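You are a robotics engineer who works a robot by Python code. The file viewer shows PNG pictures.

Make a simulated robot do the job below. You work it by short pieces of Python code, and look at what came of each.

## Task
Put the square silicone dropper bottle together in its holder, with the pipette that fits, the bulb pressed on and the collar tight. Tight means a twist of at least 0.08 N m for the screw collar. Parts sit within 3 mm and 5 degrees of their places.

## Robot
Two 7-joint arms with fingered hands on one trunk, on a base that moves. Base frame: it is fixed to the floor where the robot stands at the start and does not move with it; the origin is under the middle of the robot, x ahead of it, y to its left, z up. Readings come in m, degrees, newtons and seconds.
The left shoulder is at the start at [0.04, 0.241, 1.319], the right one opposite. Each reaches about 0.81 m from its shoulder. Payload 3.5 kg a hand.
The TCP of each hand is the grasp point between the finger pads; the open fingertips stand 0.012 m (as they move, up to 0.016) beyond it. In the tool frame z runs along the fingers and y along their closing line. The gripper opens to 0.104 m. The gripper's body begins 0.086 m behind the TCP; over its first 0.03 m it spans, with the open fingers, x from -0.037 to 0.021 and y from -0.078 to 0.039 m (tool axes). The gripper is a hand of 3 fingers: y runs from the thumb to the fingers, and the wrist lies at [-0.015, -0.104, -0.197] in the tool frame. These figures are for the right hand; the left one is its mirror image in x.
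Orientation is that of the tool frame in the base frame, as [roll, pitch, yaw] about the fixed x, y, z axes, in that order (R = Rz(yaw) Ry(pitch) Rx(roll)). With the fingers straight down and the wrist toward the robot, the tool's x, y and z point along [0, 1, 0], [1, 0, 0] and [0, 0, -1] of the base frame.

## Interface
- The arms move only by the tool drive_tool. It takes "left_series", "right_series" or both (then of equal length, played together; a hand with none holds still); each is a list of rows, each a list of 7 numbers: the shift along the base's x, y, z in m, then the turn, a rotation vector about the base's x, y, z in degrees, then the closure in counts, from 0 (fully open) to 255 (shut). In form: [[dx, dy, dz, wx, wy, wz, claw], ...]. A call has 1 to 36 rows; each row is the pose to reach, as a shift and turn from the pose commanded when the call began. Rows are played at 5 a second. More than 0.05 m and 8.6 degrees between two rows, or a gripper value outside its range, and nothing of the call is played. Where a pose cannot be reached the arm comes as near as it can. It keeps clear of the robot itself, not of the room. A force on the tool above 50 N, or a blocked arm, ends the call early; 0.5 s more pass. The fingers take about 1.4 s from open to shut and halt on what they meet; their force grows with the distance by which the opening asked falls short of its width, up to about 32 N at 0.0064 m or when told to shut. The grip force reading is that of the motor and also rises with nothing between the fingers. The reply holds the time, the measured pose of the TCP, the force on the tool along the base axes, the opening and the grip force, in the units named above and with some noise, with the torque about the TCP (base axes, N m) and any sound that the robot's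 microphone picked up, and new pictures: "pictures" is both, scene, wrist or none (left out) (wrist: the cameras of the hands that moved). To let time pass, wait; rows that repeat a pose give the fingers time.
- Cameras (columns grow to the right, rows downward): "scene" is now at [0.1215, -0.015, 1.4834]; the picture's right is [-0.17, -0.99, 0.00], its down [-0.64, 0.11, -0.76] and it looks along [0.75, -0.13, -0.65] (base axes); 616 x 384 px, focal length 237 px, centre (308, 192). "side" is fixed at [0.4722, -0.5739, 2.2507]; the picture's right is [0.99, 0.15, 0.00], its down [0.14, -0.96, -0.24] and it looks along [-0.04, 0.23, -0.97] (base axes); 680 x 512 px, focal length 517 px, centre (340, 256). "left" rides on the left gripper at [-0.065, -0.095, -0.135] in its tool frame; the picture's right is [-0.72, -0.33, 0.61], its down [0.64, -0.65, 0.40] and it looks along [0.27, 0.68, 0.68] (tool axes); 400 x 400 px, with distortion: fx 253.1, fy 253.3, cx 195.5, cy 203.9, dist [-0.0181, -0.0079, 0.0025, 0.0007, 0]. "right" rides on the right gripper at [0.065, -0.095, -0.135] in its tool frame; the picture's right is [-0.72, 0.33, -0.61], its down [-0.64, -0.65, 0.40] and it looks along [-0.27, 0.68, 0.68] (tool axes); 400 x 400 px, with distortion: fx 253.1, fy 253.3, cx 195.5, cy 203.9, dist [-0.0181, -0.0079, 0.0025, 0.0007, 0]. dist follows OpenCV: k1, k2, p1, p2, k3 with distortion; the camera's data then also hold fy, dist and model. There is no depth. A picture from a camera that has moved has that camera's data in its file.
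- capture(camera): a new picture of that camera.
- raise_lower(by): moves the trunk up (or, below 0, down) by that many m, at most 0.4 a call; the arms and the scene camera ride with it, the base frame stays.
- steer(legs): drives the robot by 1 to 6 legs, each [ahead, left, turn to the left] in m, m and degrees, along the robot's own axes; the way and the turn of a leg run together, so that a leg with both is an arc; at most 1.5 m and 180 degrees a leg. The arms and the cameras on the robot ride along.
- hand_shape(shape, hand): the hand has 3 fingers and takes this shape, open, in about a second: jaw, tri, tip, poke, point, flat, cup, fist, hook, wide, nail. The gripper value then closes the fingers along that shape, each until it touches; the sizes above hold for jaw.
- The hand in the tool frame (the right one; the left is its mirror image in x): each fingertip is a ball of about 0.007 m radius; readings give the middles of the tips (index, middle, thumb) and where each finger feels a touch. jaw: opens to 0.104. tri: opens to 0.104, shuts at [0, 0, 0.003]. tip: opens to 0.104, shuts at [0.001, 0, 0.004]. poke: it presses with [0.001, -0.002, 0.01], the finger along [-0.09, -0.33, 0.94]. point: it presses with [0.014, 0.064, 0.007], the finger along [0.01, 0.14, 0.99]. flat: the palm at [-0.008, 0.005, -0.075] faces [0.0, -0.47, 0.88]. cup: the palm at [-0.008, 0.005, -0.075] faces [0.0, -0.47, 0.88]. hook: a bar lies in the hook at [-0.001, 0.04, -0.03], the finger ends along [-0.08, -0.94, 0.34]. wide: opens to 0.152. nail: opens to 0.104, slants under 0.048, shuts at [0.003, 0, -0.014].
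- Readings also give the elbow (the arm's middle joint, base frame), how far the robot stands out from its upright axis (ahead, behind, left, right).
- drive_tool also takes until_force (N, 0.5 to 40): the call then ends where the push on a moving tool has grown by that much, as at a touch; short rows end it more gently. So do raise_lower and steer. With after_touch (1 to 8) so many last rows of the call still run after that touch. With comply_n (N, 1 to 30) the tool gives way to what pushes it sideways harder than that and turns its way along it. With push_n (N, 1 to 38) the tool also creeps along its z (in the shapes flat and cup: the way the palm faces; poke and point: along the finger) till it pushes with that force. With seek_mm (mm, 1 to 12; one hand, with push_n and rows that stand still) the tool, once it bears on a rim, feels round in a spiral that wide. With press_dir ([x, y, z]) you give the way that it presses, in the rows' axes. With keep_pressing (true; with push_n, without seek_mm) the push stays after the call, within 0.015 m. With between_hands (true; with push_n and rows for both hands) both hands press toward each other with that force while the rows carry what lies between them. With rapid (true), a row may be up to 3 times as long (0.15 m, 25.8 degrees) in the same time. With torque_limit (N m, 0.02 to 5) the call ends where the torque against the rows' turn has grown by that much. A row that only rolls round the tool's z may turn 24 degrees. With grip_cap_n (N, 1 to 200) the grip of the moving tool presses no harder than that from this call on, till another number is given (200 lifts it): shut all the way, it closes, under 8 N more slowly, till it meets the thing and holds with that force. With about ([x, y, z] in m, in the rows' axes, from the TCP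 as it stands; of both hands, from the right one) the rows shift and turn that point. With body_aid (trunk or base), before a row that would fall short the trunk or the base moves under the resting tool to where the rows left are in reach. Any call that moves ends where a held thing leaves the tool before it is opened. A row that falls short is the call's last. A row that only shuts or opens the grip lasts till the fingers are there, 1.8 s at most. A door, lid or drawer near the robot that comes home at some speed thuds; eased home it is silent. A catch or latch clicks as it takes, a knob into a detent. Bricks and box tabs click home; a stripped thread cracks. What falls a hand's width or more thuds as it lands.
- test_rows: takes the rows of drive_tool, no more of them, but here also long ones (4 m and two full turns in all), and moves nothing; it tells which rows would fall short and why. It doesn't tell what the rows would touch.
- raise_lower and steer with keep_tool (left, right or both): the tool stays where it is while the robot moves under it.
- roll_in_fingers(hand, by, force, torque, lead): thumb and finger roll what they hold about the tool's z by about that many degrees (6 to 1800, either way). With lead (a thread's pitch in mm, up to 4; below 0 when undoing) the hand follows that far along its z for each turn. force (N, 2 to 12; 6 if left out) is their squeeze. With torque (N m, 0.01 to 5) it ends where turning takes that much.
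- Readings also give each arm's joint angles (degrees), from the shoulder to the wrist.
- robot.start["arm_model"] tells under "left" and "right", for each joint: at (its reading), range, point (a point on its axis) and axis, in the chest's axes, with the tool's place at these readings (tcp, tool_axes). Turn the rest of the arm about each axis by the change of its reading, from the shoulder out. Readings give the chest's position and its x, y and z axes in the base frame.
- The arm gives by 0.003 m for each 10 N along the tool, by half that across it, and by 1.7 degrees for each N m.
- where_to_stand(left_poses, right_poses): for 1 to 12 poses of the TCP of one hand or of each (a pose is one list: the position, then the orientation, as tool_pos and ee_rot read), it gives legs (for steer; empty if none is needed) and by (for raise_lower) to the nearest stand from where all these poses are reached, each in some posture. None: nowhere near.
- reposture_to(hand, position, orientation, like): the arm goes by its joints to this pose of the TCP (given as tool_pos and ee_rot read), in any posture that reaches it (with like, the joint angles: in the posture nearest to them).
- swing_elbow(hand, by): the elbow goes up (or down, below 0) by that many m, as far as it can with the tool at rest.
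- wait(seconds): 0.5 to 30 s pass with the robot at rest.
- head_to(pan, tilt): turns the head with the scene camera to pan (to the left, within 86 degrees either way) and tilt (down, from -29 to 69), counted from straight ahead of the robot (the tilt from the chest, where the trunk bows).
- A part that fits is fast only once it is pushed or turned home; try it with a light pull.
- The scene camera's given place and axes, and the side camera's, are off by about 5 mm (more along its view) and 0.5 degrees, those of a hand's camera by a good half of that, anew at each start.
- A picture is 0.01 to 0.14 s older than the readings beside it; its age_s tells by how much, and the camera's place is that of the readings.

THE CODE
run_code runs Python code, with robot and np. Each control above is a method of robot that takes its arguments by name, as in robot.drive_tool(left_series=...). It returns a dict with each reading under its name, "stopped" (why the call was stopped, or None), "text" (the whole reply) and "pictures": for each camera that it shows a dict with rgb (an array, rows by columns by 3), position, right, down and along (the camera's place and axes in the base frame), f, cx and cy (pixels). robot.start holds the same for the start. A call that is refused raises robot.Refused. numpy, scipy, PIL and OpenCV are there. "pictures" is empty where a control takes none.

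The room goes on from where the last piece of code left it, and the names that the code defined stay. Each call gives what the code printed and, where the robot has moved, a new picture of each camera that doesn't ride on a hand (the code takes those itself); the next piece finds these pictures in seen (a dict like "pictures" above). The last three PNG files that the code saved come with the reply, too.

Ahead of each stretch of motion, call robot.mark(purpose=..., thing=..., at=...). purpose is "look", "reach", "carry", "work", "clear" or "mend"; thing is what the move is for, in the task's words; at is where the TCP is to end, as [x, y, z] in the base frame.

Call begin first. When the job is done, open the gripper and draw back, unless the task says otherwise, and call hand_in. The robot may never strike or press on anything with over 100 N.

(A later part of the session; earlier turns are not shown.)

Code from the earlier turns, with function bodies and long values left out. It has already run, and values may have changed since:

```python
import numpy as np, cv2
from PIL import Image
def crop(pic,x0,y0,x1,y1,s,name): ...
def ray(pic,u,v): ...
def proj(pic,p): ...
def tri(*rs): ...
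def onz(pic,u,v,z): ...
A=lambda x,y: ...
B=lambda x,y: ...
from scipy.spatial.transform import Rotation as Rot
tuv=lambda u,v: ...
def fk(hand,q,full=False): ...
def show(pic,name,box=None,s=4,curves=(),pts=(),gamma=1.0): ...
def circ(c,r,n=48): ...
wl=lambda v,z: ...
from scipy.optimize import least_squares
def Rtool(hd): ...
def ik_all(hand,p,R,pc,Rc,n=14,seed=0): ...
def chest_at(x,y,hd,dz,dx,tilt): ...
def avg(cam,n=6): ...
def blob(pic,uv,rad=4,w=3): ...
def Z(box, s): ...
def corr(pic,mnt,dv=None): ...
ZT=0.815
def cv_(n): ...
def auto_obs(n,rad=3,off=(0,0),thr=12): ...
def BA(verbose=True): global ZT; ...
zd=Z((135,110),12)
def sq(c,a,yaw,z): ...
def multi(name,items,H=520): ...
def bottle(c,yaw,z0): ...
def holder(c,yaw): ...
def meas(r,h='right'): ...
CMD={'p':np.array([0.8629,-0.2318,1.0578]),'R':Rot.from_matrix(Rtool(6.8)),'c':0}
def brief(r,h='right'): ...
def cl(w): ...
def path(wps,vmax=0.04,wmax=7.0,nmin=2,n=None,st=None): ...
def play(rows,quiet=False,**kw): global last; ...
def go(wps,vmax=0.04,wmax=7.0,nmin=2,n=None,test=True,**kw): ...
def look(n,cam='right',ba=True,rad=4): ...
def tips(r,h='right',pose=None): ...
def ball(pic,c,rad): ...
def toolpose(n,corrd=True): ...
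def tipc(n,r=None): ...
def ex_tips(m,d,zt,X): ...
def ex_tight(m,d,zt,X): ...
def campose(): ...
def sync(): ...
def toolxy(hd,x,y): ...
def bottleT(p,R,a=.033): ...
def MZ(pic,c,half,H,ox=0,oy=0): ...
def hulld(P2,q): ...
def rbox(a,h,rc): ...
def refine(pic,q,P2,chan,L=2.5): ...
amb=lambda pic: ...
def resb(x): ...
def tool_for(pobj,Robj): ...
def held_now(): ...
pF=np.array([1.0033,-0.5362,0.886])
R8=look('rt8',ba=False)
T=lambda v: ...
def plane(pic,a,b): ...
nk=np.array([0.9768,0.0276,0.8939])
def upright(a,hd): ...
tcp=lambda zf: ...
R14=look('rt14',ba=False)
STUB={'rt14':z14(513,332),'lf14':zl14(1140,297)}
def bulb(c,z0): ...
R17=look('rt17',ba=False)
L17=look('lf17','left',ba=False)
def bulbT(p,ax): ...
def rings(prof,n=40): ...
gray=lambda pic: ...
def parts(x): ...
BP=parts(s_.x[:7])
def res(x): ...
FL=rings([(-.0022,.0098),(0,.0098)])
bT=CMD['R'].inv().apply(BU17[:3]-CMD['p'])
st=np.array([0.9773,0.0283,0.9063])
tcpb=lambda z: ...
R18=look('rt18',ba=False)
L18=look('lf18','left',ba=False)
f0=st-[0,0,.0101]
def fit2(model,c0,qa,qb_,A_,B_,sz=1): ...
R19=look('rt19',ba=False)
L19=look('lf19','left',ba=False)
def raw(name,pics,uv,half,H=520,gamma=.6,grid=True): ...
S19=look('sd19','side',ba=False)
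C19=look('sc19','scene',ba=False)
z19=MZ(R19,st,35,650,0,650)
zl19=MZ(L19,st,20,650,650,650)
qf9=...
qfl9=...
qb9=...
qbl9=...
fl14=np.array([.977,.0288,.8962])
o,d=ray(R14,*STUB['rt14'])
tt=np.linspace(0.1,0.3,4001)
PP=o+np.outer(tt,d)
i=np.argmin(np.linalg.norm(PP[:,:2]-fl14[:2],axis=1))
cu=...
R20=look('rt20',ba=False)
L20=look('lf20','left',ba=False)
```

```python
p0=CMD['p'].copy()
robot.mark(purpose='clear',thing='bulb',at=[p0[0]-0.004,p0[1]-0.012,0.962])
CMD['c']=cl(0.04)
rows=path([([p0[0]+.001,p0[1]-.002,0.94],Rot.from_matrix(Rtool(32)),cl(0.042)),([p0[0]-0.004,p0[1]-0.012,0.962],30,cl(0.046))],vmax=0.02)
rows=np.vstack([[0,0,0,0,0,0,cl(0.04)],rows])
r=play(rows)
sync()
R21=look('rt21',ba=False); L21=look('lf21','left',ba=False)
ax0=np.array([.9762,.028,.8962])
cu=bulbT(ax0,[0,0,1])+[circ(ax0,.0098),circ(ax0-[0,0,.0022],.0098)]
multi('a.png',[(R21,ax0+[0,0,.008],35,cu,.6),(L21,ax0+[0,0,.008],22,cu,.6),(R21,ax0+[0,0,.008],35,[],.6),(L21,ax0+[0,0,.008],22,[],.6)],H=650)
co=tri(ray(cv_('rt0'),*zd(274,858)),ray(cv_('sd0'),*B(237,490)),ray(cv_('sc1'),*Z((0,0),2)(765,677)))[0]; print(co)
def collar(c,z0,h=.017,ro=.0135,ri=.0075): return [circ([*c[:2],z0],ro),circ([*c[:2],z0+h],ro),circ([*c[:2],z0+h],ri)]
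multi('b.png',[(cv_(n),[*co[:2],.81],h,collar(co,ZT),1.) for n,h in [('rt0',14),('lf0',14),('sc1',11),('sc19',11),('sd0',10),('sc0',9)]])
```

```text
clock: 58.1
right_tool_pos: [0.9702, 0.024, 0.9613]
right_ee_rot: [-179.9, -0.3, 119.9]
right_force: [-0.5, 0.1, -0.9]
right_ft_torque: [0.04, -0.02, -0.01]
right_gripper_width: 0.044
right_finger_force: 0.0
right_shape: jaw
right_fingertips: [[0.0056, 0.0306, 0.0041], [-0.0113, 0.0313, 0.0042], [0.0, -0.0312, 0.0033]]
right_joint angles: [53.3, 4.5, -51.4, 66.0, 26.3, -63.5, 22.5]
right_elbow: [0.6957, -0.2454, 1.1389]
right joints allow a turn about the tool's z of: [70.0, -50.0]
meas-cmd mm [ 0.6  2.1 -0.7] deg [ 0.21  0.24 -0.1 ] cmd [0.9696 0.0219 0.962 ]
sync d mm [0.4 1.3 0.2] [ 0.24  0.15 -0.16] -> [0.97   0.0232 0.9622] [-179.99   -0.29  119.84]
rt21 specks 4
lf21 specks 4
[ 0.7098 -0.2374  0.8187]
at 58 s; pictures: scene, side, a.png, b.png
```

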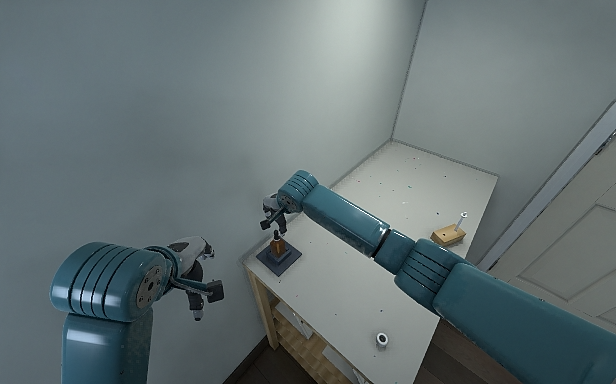

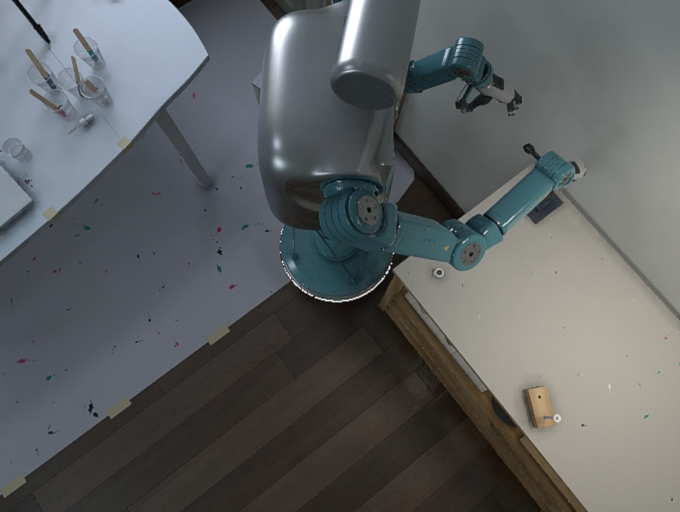

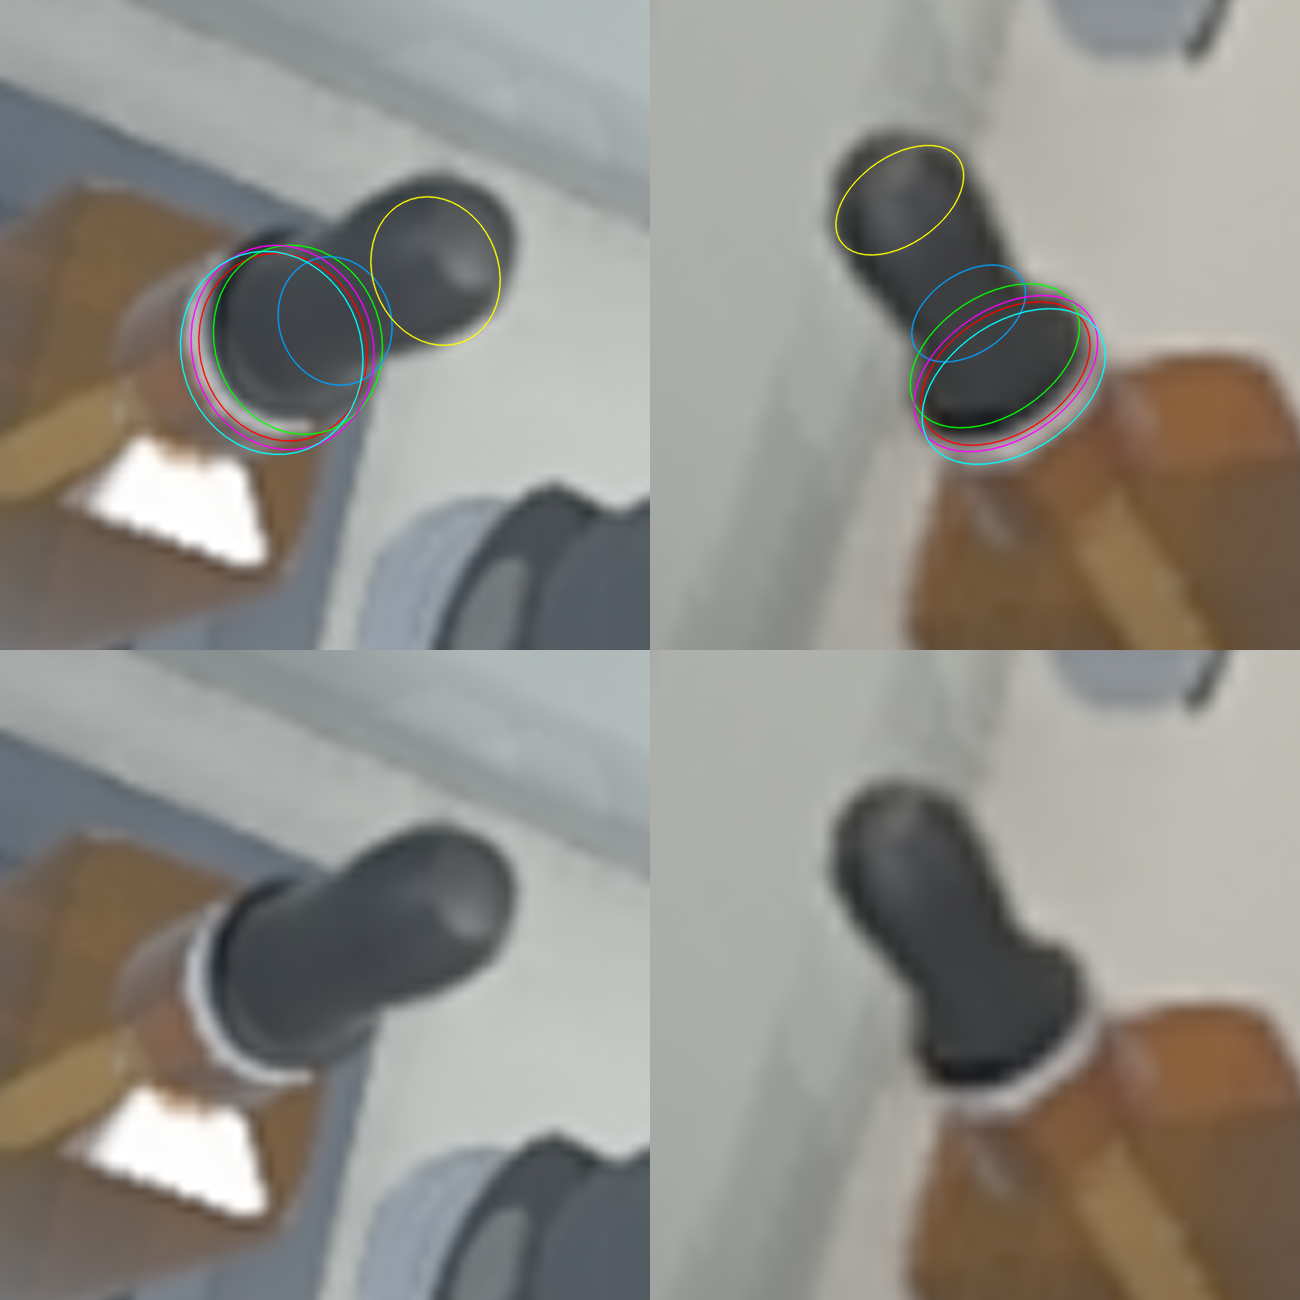

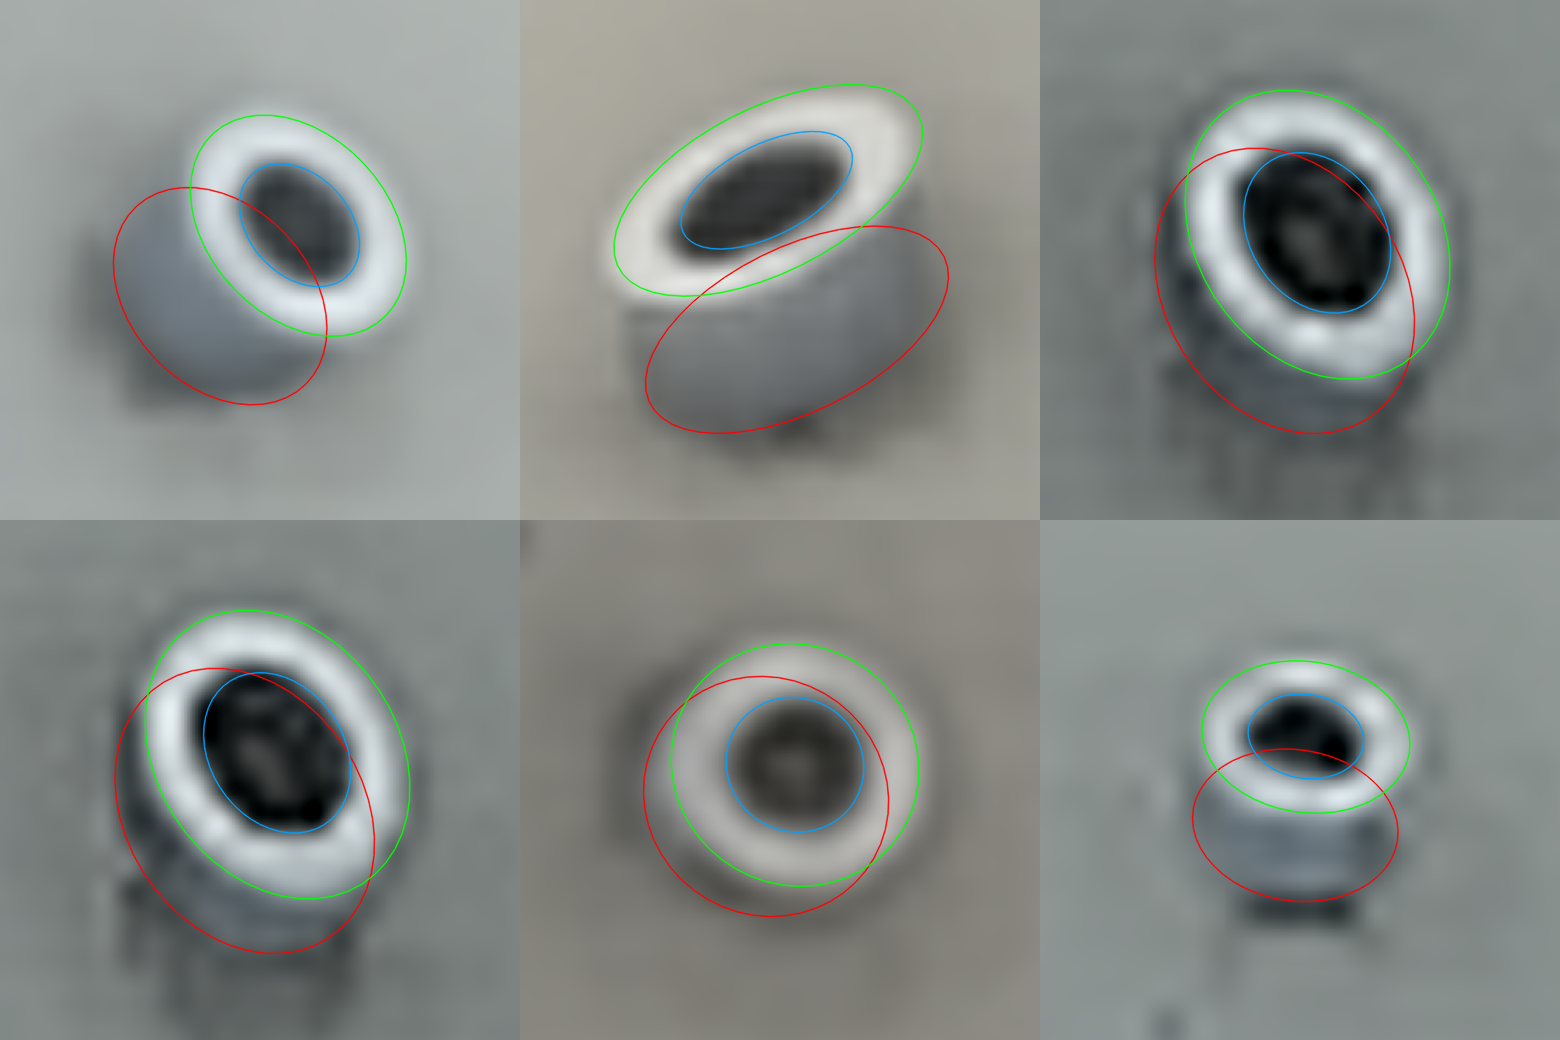

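```python
z21=MZ(R21,ax0+[0,0,.008],35,650,0,650); zl21=MZ(L21,ax0+[0,0,.008],22,650,650,650)
co=np.array([0.7098,-0.2374,ZT])
robot.mark(purpose='reach',thing='collar',at=[co[0],co[1],0.8165])
r=go([([0.90,-0.06,0.96],28,cl(0.06)),([0.74,-0.21,0.90],21,cl(0.09)),([co[0],co[1],0.862],20,0)],vmax=0.04)
r=robot.hand_shape(shape='tip',hand='right'); last=r; brief(r); CMD['c']=0
sync()
R22=look('rt22',ba=False)
show(R22,'a.png',s=2.5,curves=tipc('rt22'))
multi('b.png',[(R22,co+[0,0,.009],28,collar(co,ZT),1.),(R22,co+[0,0,.009],28,[],1.)],H=750)
```

```text
clock: 61.1
right_tool_pos: [0.7099, -0.2382, 0.8578]
right_ee_rot: [179.9, 0.0, 110.4]
right_force: [0.4, 1.2, 0.4]
right_ft_torque: [-0.01, -0.01, 0.02]
right_gripper_width: 0.1019
right_finger_force: 0.0
right_shape: jaw
right_fingertips: [[0.006, 0.0574, 0.0026], [-0.0114, 0.0579, 0.004], [-0.0004, -0.0585, 0.0025]]
right_joint angles: [-5.1, 57.3, -42.5, 126.3, 1.8, -51.5, 54.4]
right_elbow: [0.4733, -0.5144, 1.1394]
right joints allow a turn about the tool's z of: [100.0, -270.0]
meas-cmd mm [ 0.1 -0.8 -4.2] deg [ 0.03 -0.09  0.4 ] cmd [ 0.7098 -0.2374  0.862 ]
clock: 62.0
right_tool_pos: [0.7099, -0.2377, 0.8581]
right_ee_rot: [-180.0, 0.0, 110.4]
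right_force: [0.6, -0.9, 0.2]
right_ft_torque: [0.03, -0.03, 0.04]
right_gripper_width: 0.0985
right_finger_force: 0.0
right_shape: tip
right_fingertips: [[0.0004, 0.0589, 0.0027], [-0.0094, -0.0032, -0.0464], [-0.0004, -0.0585, 0.0025]]
right_joint angles: [-5.0, 57.3, -42.5, 126.3, 2.0, -51.7, 54.2]
right_elbow: [0.4733, -0.5144, 1.1394]
sync d mm [ 1.4 -0.7 -3.9] [-0.06 -0.    0.47] -> [ 0.7112 -0.2381  0.8581] [-179.98    0.06  110.47]
rt22 specks 6
a.png box 0 0 400 400 s 2.5
at 62 s; pictures: scene, side, a.png, b.png
```

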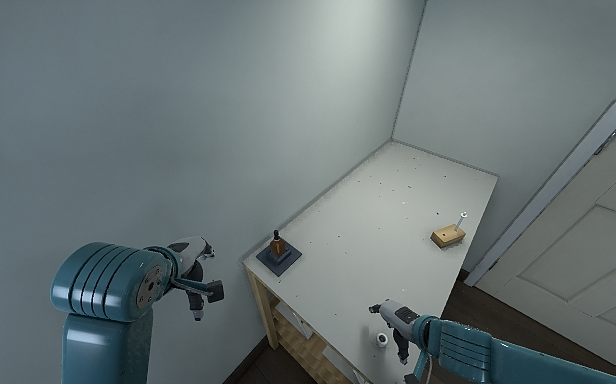

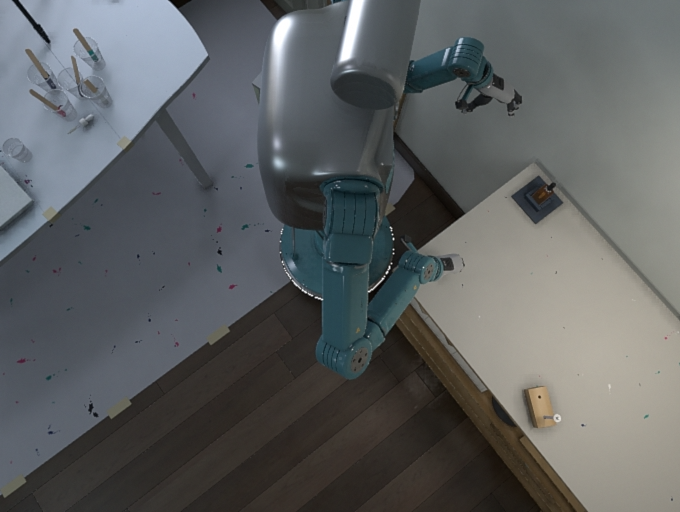

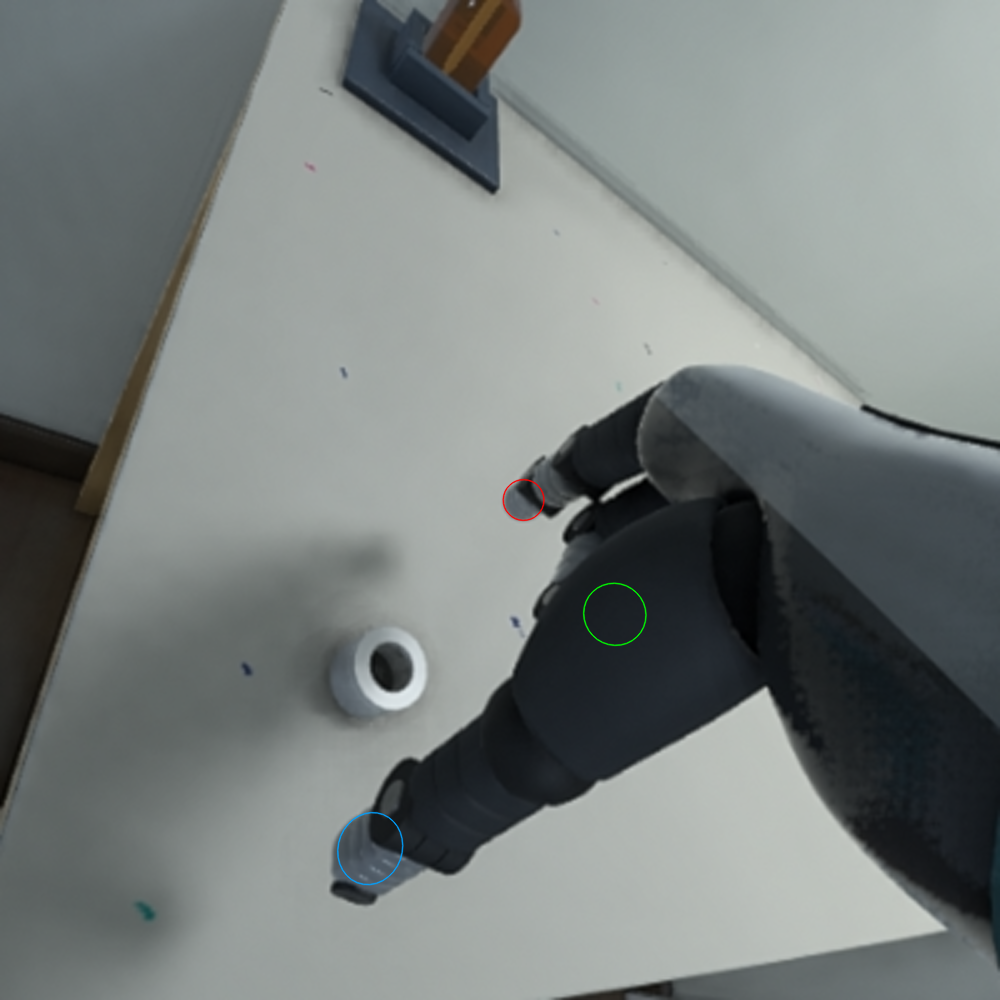

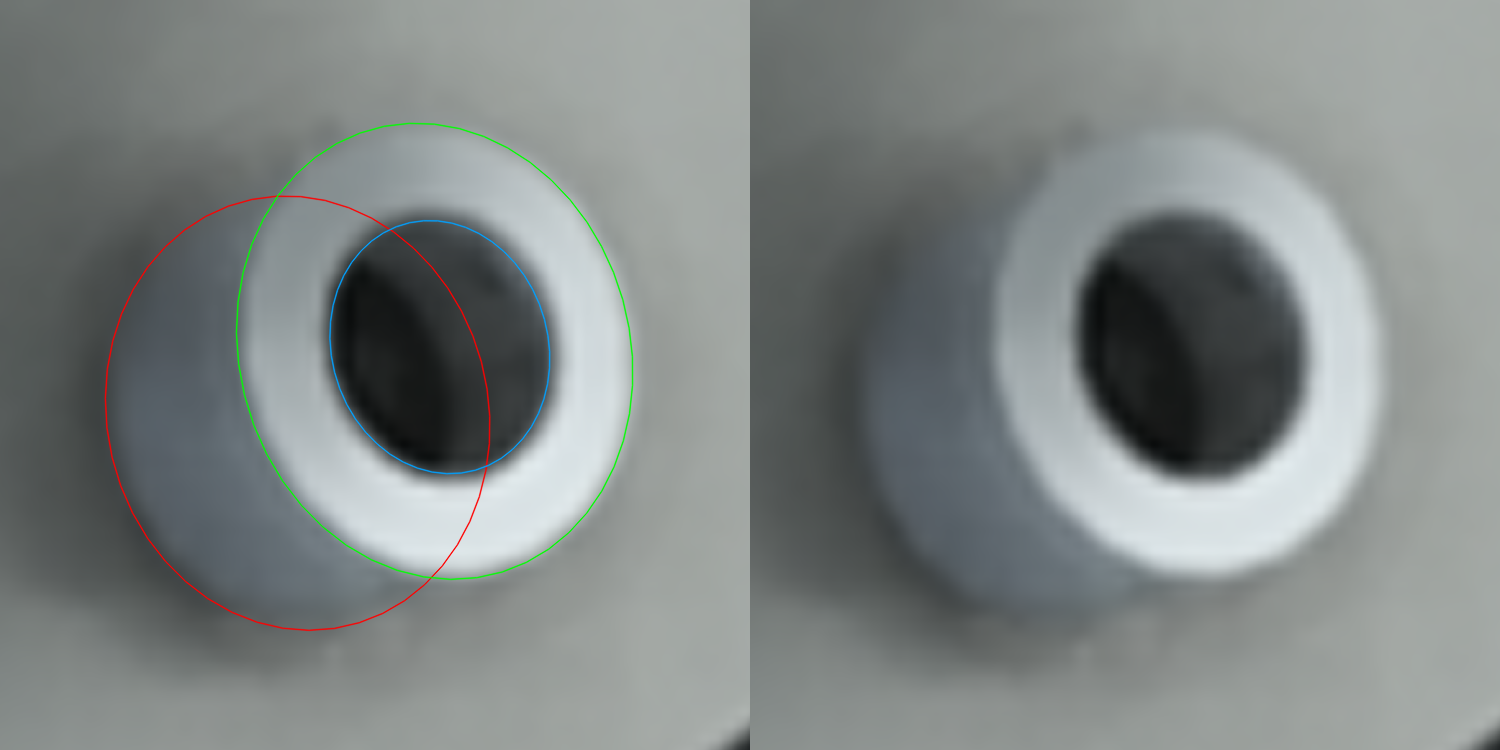

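```python
tp_,tR=toolpose('rt22')
def intool(pic,uv,x):
    o,d=ray(pic,*uv); o=tR.inv().apply(o-tp_); d=tR.inv().apply(d); return o+d*(x-o[0])/d[0]
show(R22,'a.png',(190,160,280,280),9,gamma=.6,curves=[ball(R22,tp_+tR.apply([0,0,-0.025]),.0072)])
for uv in [(217,240),(229,210),(213.5,243),(214,235)]:
    print(uv,intool(R22,uv,-0.003),intool(R22,uv,-0.0094))
C22=look('sc22','scene',ba=False); S22=look('sd22','side',ba=False)
cu=lambda pic:[ball(pic,tp_+tR.apply([0,0,-0.025]),.0072),ball(pic,tp_+tR.apply([-0.0094,-0.0032,-0.0464]),.007)]
multi('b.png',[(C22,tp_+[0,0,.03],35,cu(C22),.6),(S22,tp_+[0,0,.03],35,cu(S22),.6)],H=700)
```

```text
a.png box 190 160 280 280 s 9
(217, 240) [-0.003   0.0037 -0.0262] [-0.0094  0.013  -0.0159]
(229, 210) [-0.003   0.0313 -0.0278] [-0.0094  0.0431 -0.0176]
(213.5, 243) [-0.003   0.0023 -0.0234] [-0.0094  0.0114 -0.0128]
(214, 235) [-0.003   0.0105 -0.0205] [-0.0094  0.0204 -0.0096]
sc22 specks 18
sd22 specks 20
at 62 s; pictures: a.png, b.png
```

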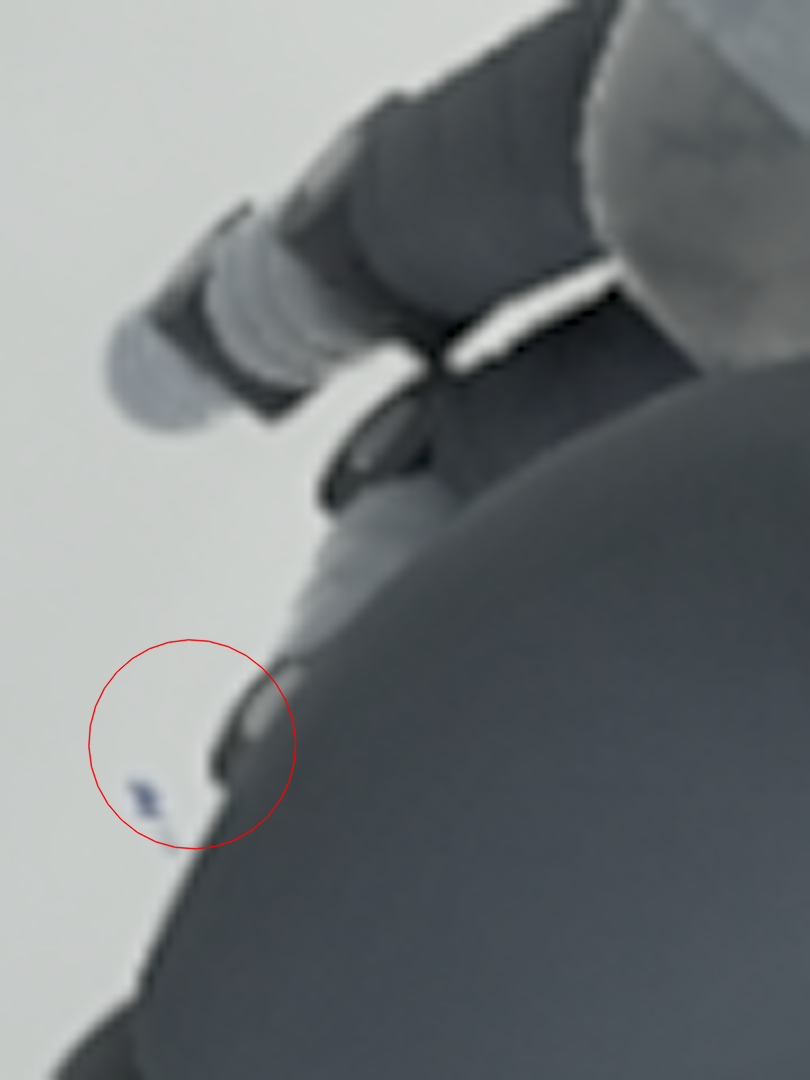

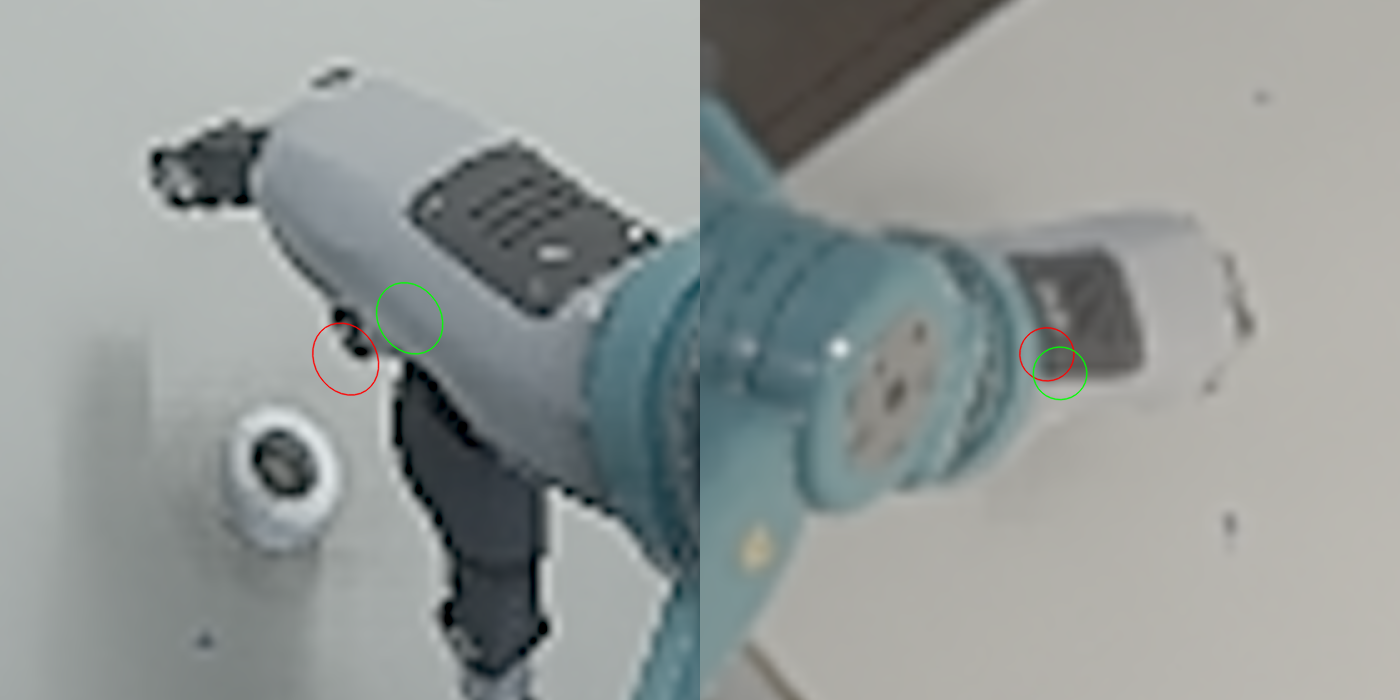

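```python
robot.mark(purpose='mend',thing='collar',at=[co[0],co[1],0.858])
r=robot.hand_shape(shape='tri',hand='right'); last=r; brief(r); CMD['c']=0
sync()
print('collar in tool',CMD['R'].inv().apply(co-CMD['p']))
```

```text
clock: 62.9
right_tool_pos: [0.7099, -0.2377, 0.858]
right_ee_rot: [-180.0, 0.0, 110.4]
right_force: [0.6, 0.0, 0.8]
right_ft_torque: [-0.02, -0.03, 0.01]
right_gripper_width: 0.0996
right_finger_force: 0.0
right_shape: tri
right_fingertips: [[0.0082, 0.0566, 0.003], [-0.0098, 0.0527, 0.0038], [-0.0004, -0.0585, 0.0025]]
right_joint angles: [-5.0, 57.3, -42.6, 126.3, 2.0, -51.7, 54.2]
right_elbow: [0.4733, -0.5144, 1.1394]
sync d mm [-0. -0. -0.] [-0.01  0.01  0.  ] -> [ 0.7112 -0.2381  0.8581] [-179.97    0.06  110.47]
collar in tool [ 0.0012 -0.001   0.0566]
at 63 s; pictures: scene, side
```

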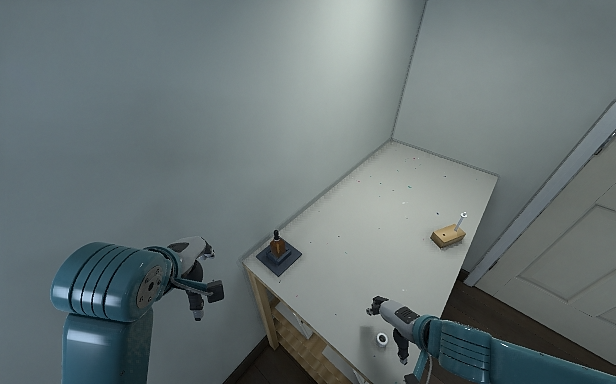

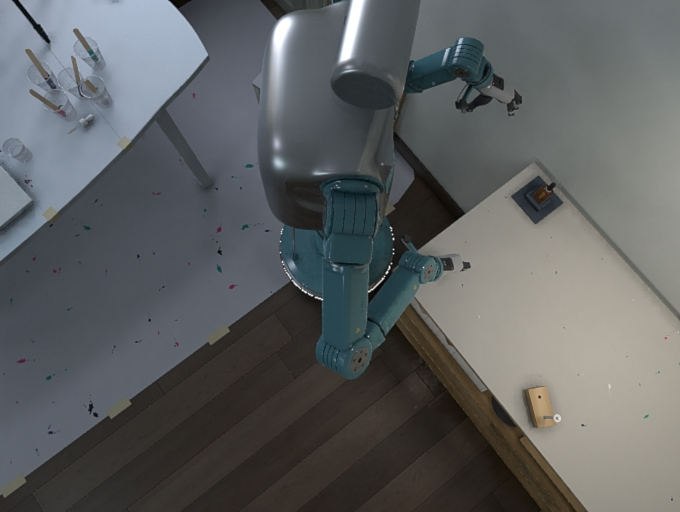

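```python
g=co[:2]-toolxy(20,-0.0005,0.0003)
robot.mark(purpose='reach',thing='collar',at=[*g,0.8165])
rows=path([([*g,0.838],20,cl(0.06)),([*g,0.8168],20,cl(0.042))],vmax=0.012)
rows=np.vstack([rows,np.r_[rows[-1,:6],255]])
r=play(rows,grip_cap_n=8)
sync()
R23=look('rt23',ba=False)
print('collar in tool',CMD['R'].inv().apply(co-CMD['p']))
multi('a.png',[(R23,co+[0,0,.012],45,collar(co,ZT,ri=.008)+tipc('rt23'),.8),(R23,co+[0,0,.012],45,[],.8)],H=800)
```

```text
clock: 66.0
right_tool_pos: [0.7061, -0.2366, 0.8195]
right_ee_rot: [-180.0, 0.1, 109.4]
right_force: [1.0, 0.2, 0.7]
right_ft_torque: [0.0, 0.0, -0.02]
right_gripper_width: 0.0203
right_finger_force: 8.6
right_shape: tri
right_fingertips: [[0.0088, 0.0161, 0.0037], [-0.009, 0.016, 0.0039], [0.0009, -0.0188, 0.0027]]
right_touch: [[0.0048, 0.0117, 0.0037], [-0.0063, 0.0104, 0.0043], [0.0005, -0.0131, 0.0026]]
right_joint angles: [-6.5, 52.3, -43.5, 118.8, -2.8, -47.4, 54.7]
right_elbow: [0.4645, -0.498, 1.1192]
right joints allow a turn about the tool's z of: [110.0, -50.0]
meas-cmd mm [-3.2  0.4  2.7] deg [-0.09 -0.03 -0.6 ] cmd [ 0.7093 -0.237   0.8168]
sync d mm [-1.8  1.3  2. ] [-0.09  0.15 -0.47] -> [ 0.7075 -0.2357  0.8188] [-179.83    0.04  109.53]
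rt23 specks 6
collar in tool [-0.0023  0.0016  0.0173]
at 66 s; pictures: scene, side, a.png
```

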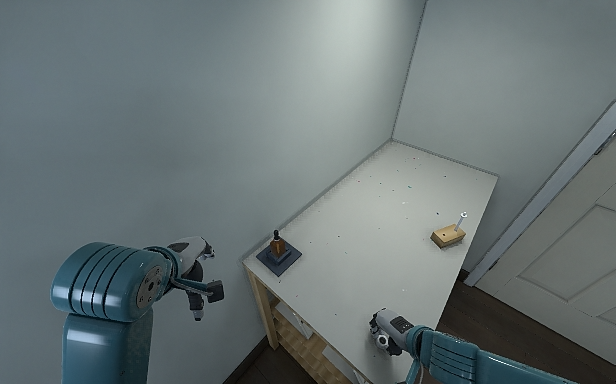

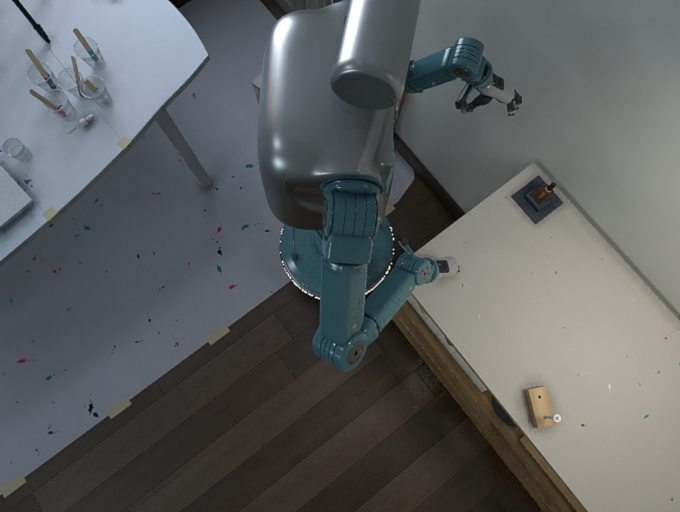

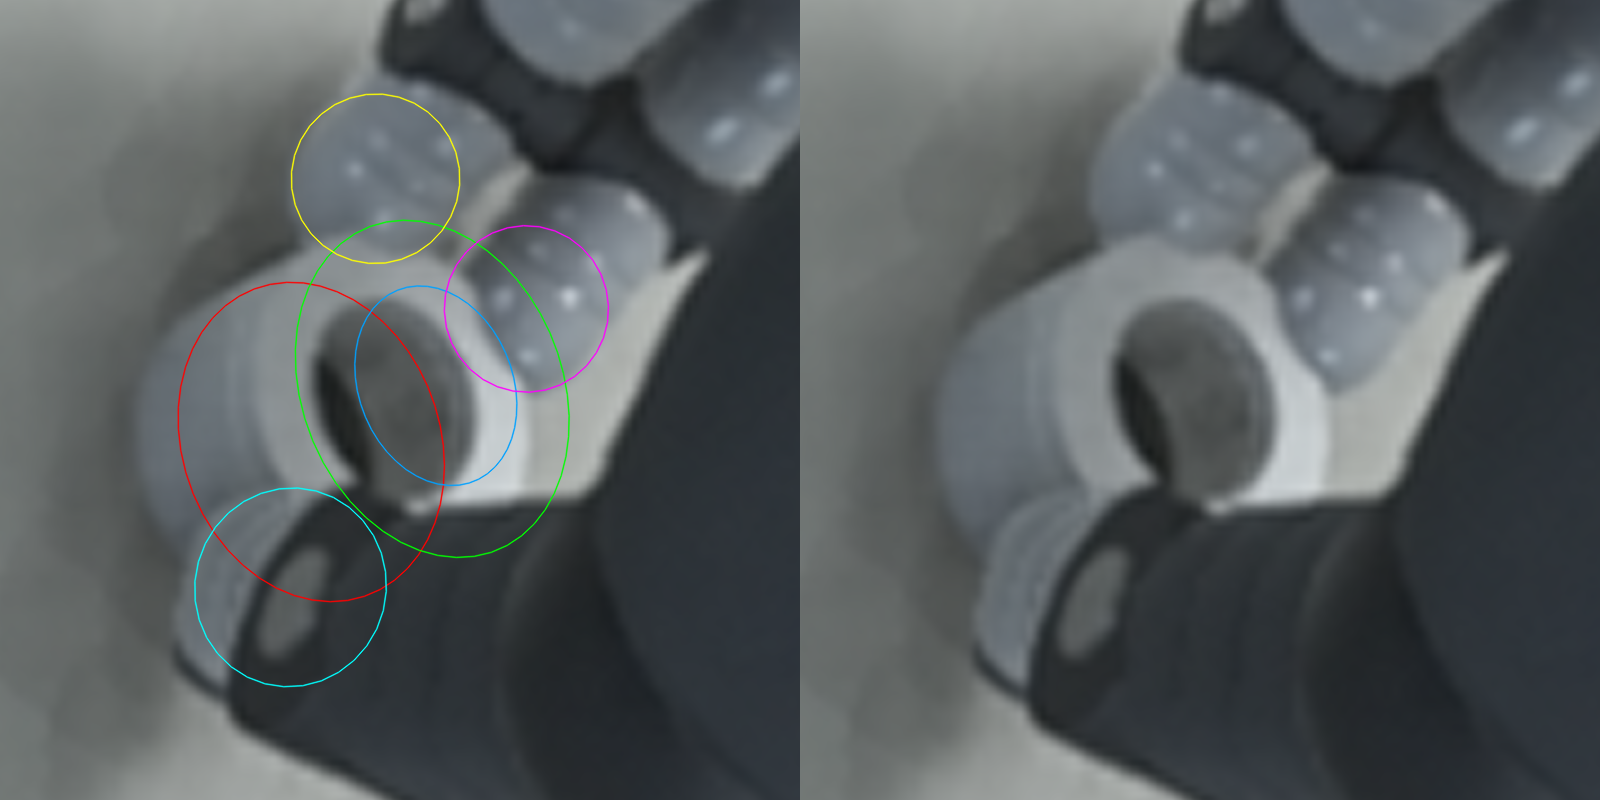

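```python
def testposes(wps):
    rows=[np.r_[np.array(p)-CMD['p'],(Rot.from_matrix(Rtool(h))*CMD['R'].inv()).as_rotvec(degrees=True),255].tolist() for p,h in wps]
    return robot.test_rows(right_series=rows)['text'].split('\n')[0]
A0=[0.976,0.028]
pre=[([0.72,-0.23,0.87],22),([0.85,-0.11,0.965],40)]
for h in (55,60,65,70,75,80):
    print(h,testposes(pre+[([*A0,0.96],h),([*A0,0.93],h),([*A0,0.897],h)])[:200])
for h in (-10,-20,-25,-30,-40):
    print(h,testposes(pre+[([*A0,0.96],60),([*A0,0.897],60),([*A0,0.897],30),([*A0,0.897],0),([*A0,0.897],h)])[:200])
```

```text
55 every row is in reach
60 every row is in reach
65 every row is in reach
70 every row is in reach
75 right hand would fall short: row 5 (row 5: the arm is stretched; short by 0.022 m and 0.0 degrees; the last pose is in reach with the trunk moved by -0.1 m; with body_aid the robot looks for a place f
80 right hand would fall short: row 4, 5 (row 4: the arm is stretched; short by 0.015 m and 0.0 degrees; the last pose is in reach with the trunk moved by -0.15 m; with body_aid the robot looks for a pla
-10 every row is in reach
-20 every row is in reach
-25 every row is in reach
-30 right hand would fall short: row 7 (row 7: joint 2 at its end (1 is at the shoulder); short by 0.001 m and 4.0 degrees; the last pose is in reach with the trunk moved by -0.1 m; with body_aid the robo
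-40 right hand would fall short: row 7 (row 7: joint 2 at its end (1 is at the shoulder); short by 0.001 m and 14.0 degrees; the last pose is in reach with the trunk moved by -0.15 m; with body_aid the ro
at 66 s; pictures: scene, side
```

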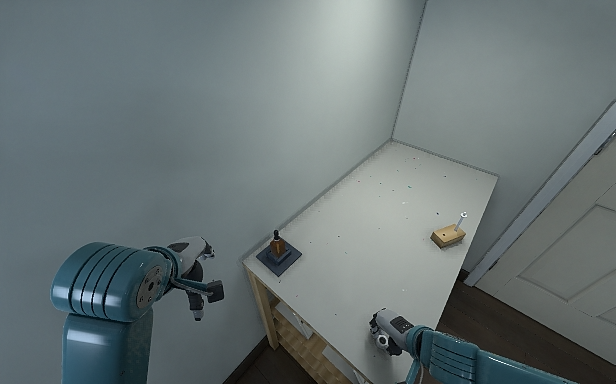

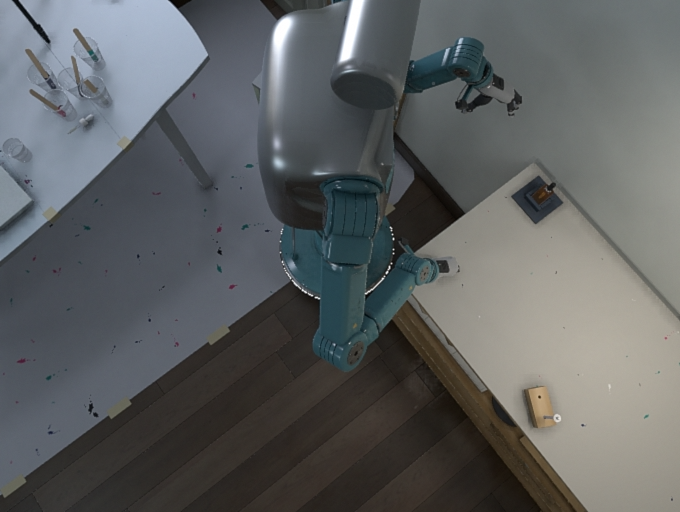

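```python
cT=np.array([0.0005,-0.0005,0.0175])
axb=np.array([0.9764,0.0286])
g=axb-toolxy(60,cT[0],cT[1])
robot.mark(purpose='carry',thing='collar',at=[*g,0.905])
p0=CMD['p'].copy()
r=go([([p0[0]+.003,p0[1]+.003,0.85],22,255),([0.84,-0.115,0.955],42,255),([g[0]-.02,g[1]-.02,0.972],58,255),([*g,0.96],60,255)],vmax=0.035)
sync()
R24=look('rt24',ba=False); L24=look('lf24','left',ba=False)
def collarT(p,ax=(0,0,1)):
    ax=np.array(ax)/np.linalg.norm(ax); Rr=Rot.from_rotvec(np.cross([0,0,1.],ax))
    return [p+Rr.apply(x) for x in collar([0,0],0,ri=.008)]
bt=np.r_[axb,0.9243]
cu=collarT(T(cT),CMD['R'].apply([0,0,-1.]))+[circ(bt,.0068),circ([*axb,.8965],.009)]
multi('a.png',[(R24,bt+[0,0,.01],50,cu,.7),(L24,bt+[0,0,.005],28,cu,.7)],H=800)
multi('b.png',[(R24,bt+[0,0,.01],50,[],.7),(L24,bt+[0,0,.005],28,[],.7)],H=800)
```

```text
clock: 69.9
right_tool_pos: [0.9748, 0.0289, 0.9594]
right_ee_rot: [-179.9, 0.2, 150.2]
right_force: [0.2, 0.7, 0.3]
right_ft_torque: [-0.02, 0.0, 0.03]
right_gripper_width: 0.0199
right_finger_force: 8.4
right_shape: tri
right_fingertips: [[0.0088, 0.0161, 0.0037], [-0.009, 0.016, 0.0039], [0.0008, -0.0179, 0.0028]]
right_touch: [[0.0054, 0.0128, 0.0042], [-0.0053, 0.012, 0.004], [0.0011, -0.0123, 0.0029]]
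right_joint angles: [61.4, 4.0, -55.0, 49.0, 59.2, -55.5, -22.7]
right_elbow: [0.7123, -0.2376, 1.177]
right joints allow a turn about the tool's z of: [90.0, -20.0]
meas-cmd mm [-2.3  0.1 -0.6] deg [-0.19 -0.12  0.2 ] cmd [0.9771 0.0288 0.96  ]
sync d mm [ 0.1 -1.2 -0.1] [-0.28  0.1   0.13] -> [0.9771 0.0276 0.9599] [-179.71    0.05  150.13]
rt24 specks 0
lf24 specks 4
at 70 s; pictures: scene, side, a.png, b.png
```

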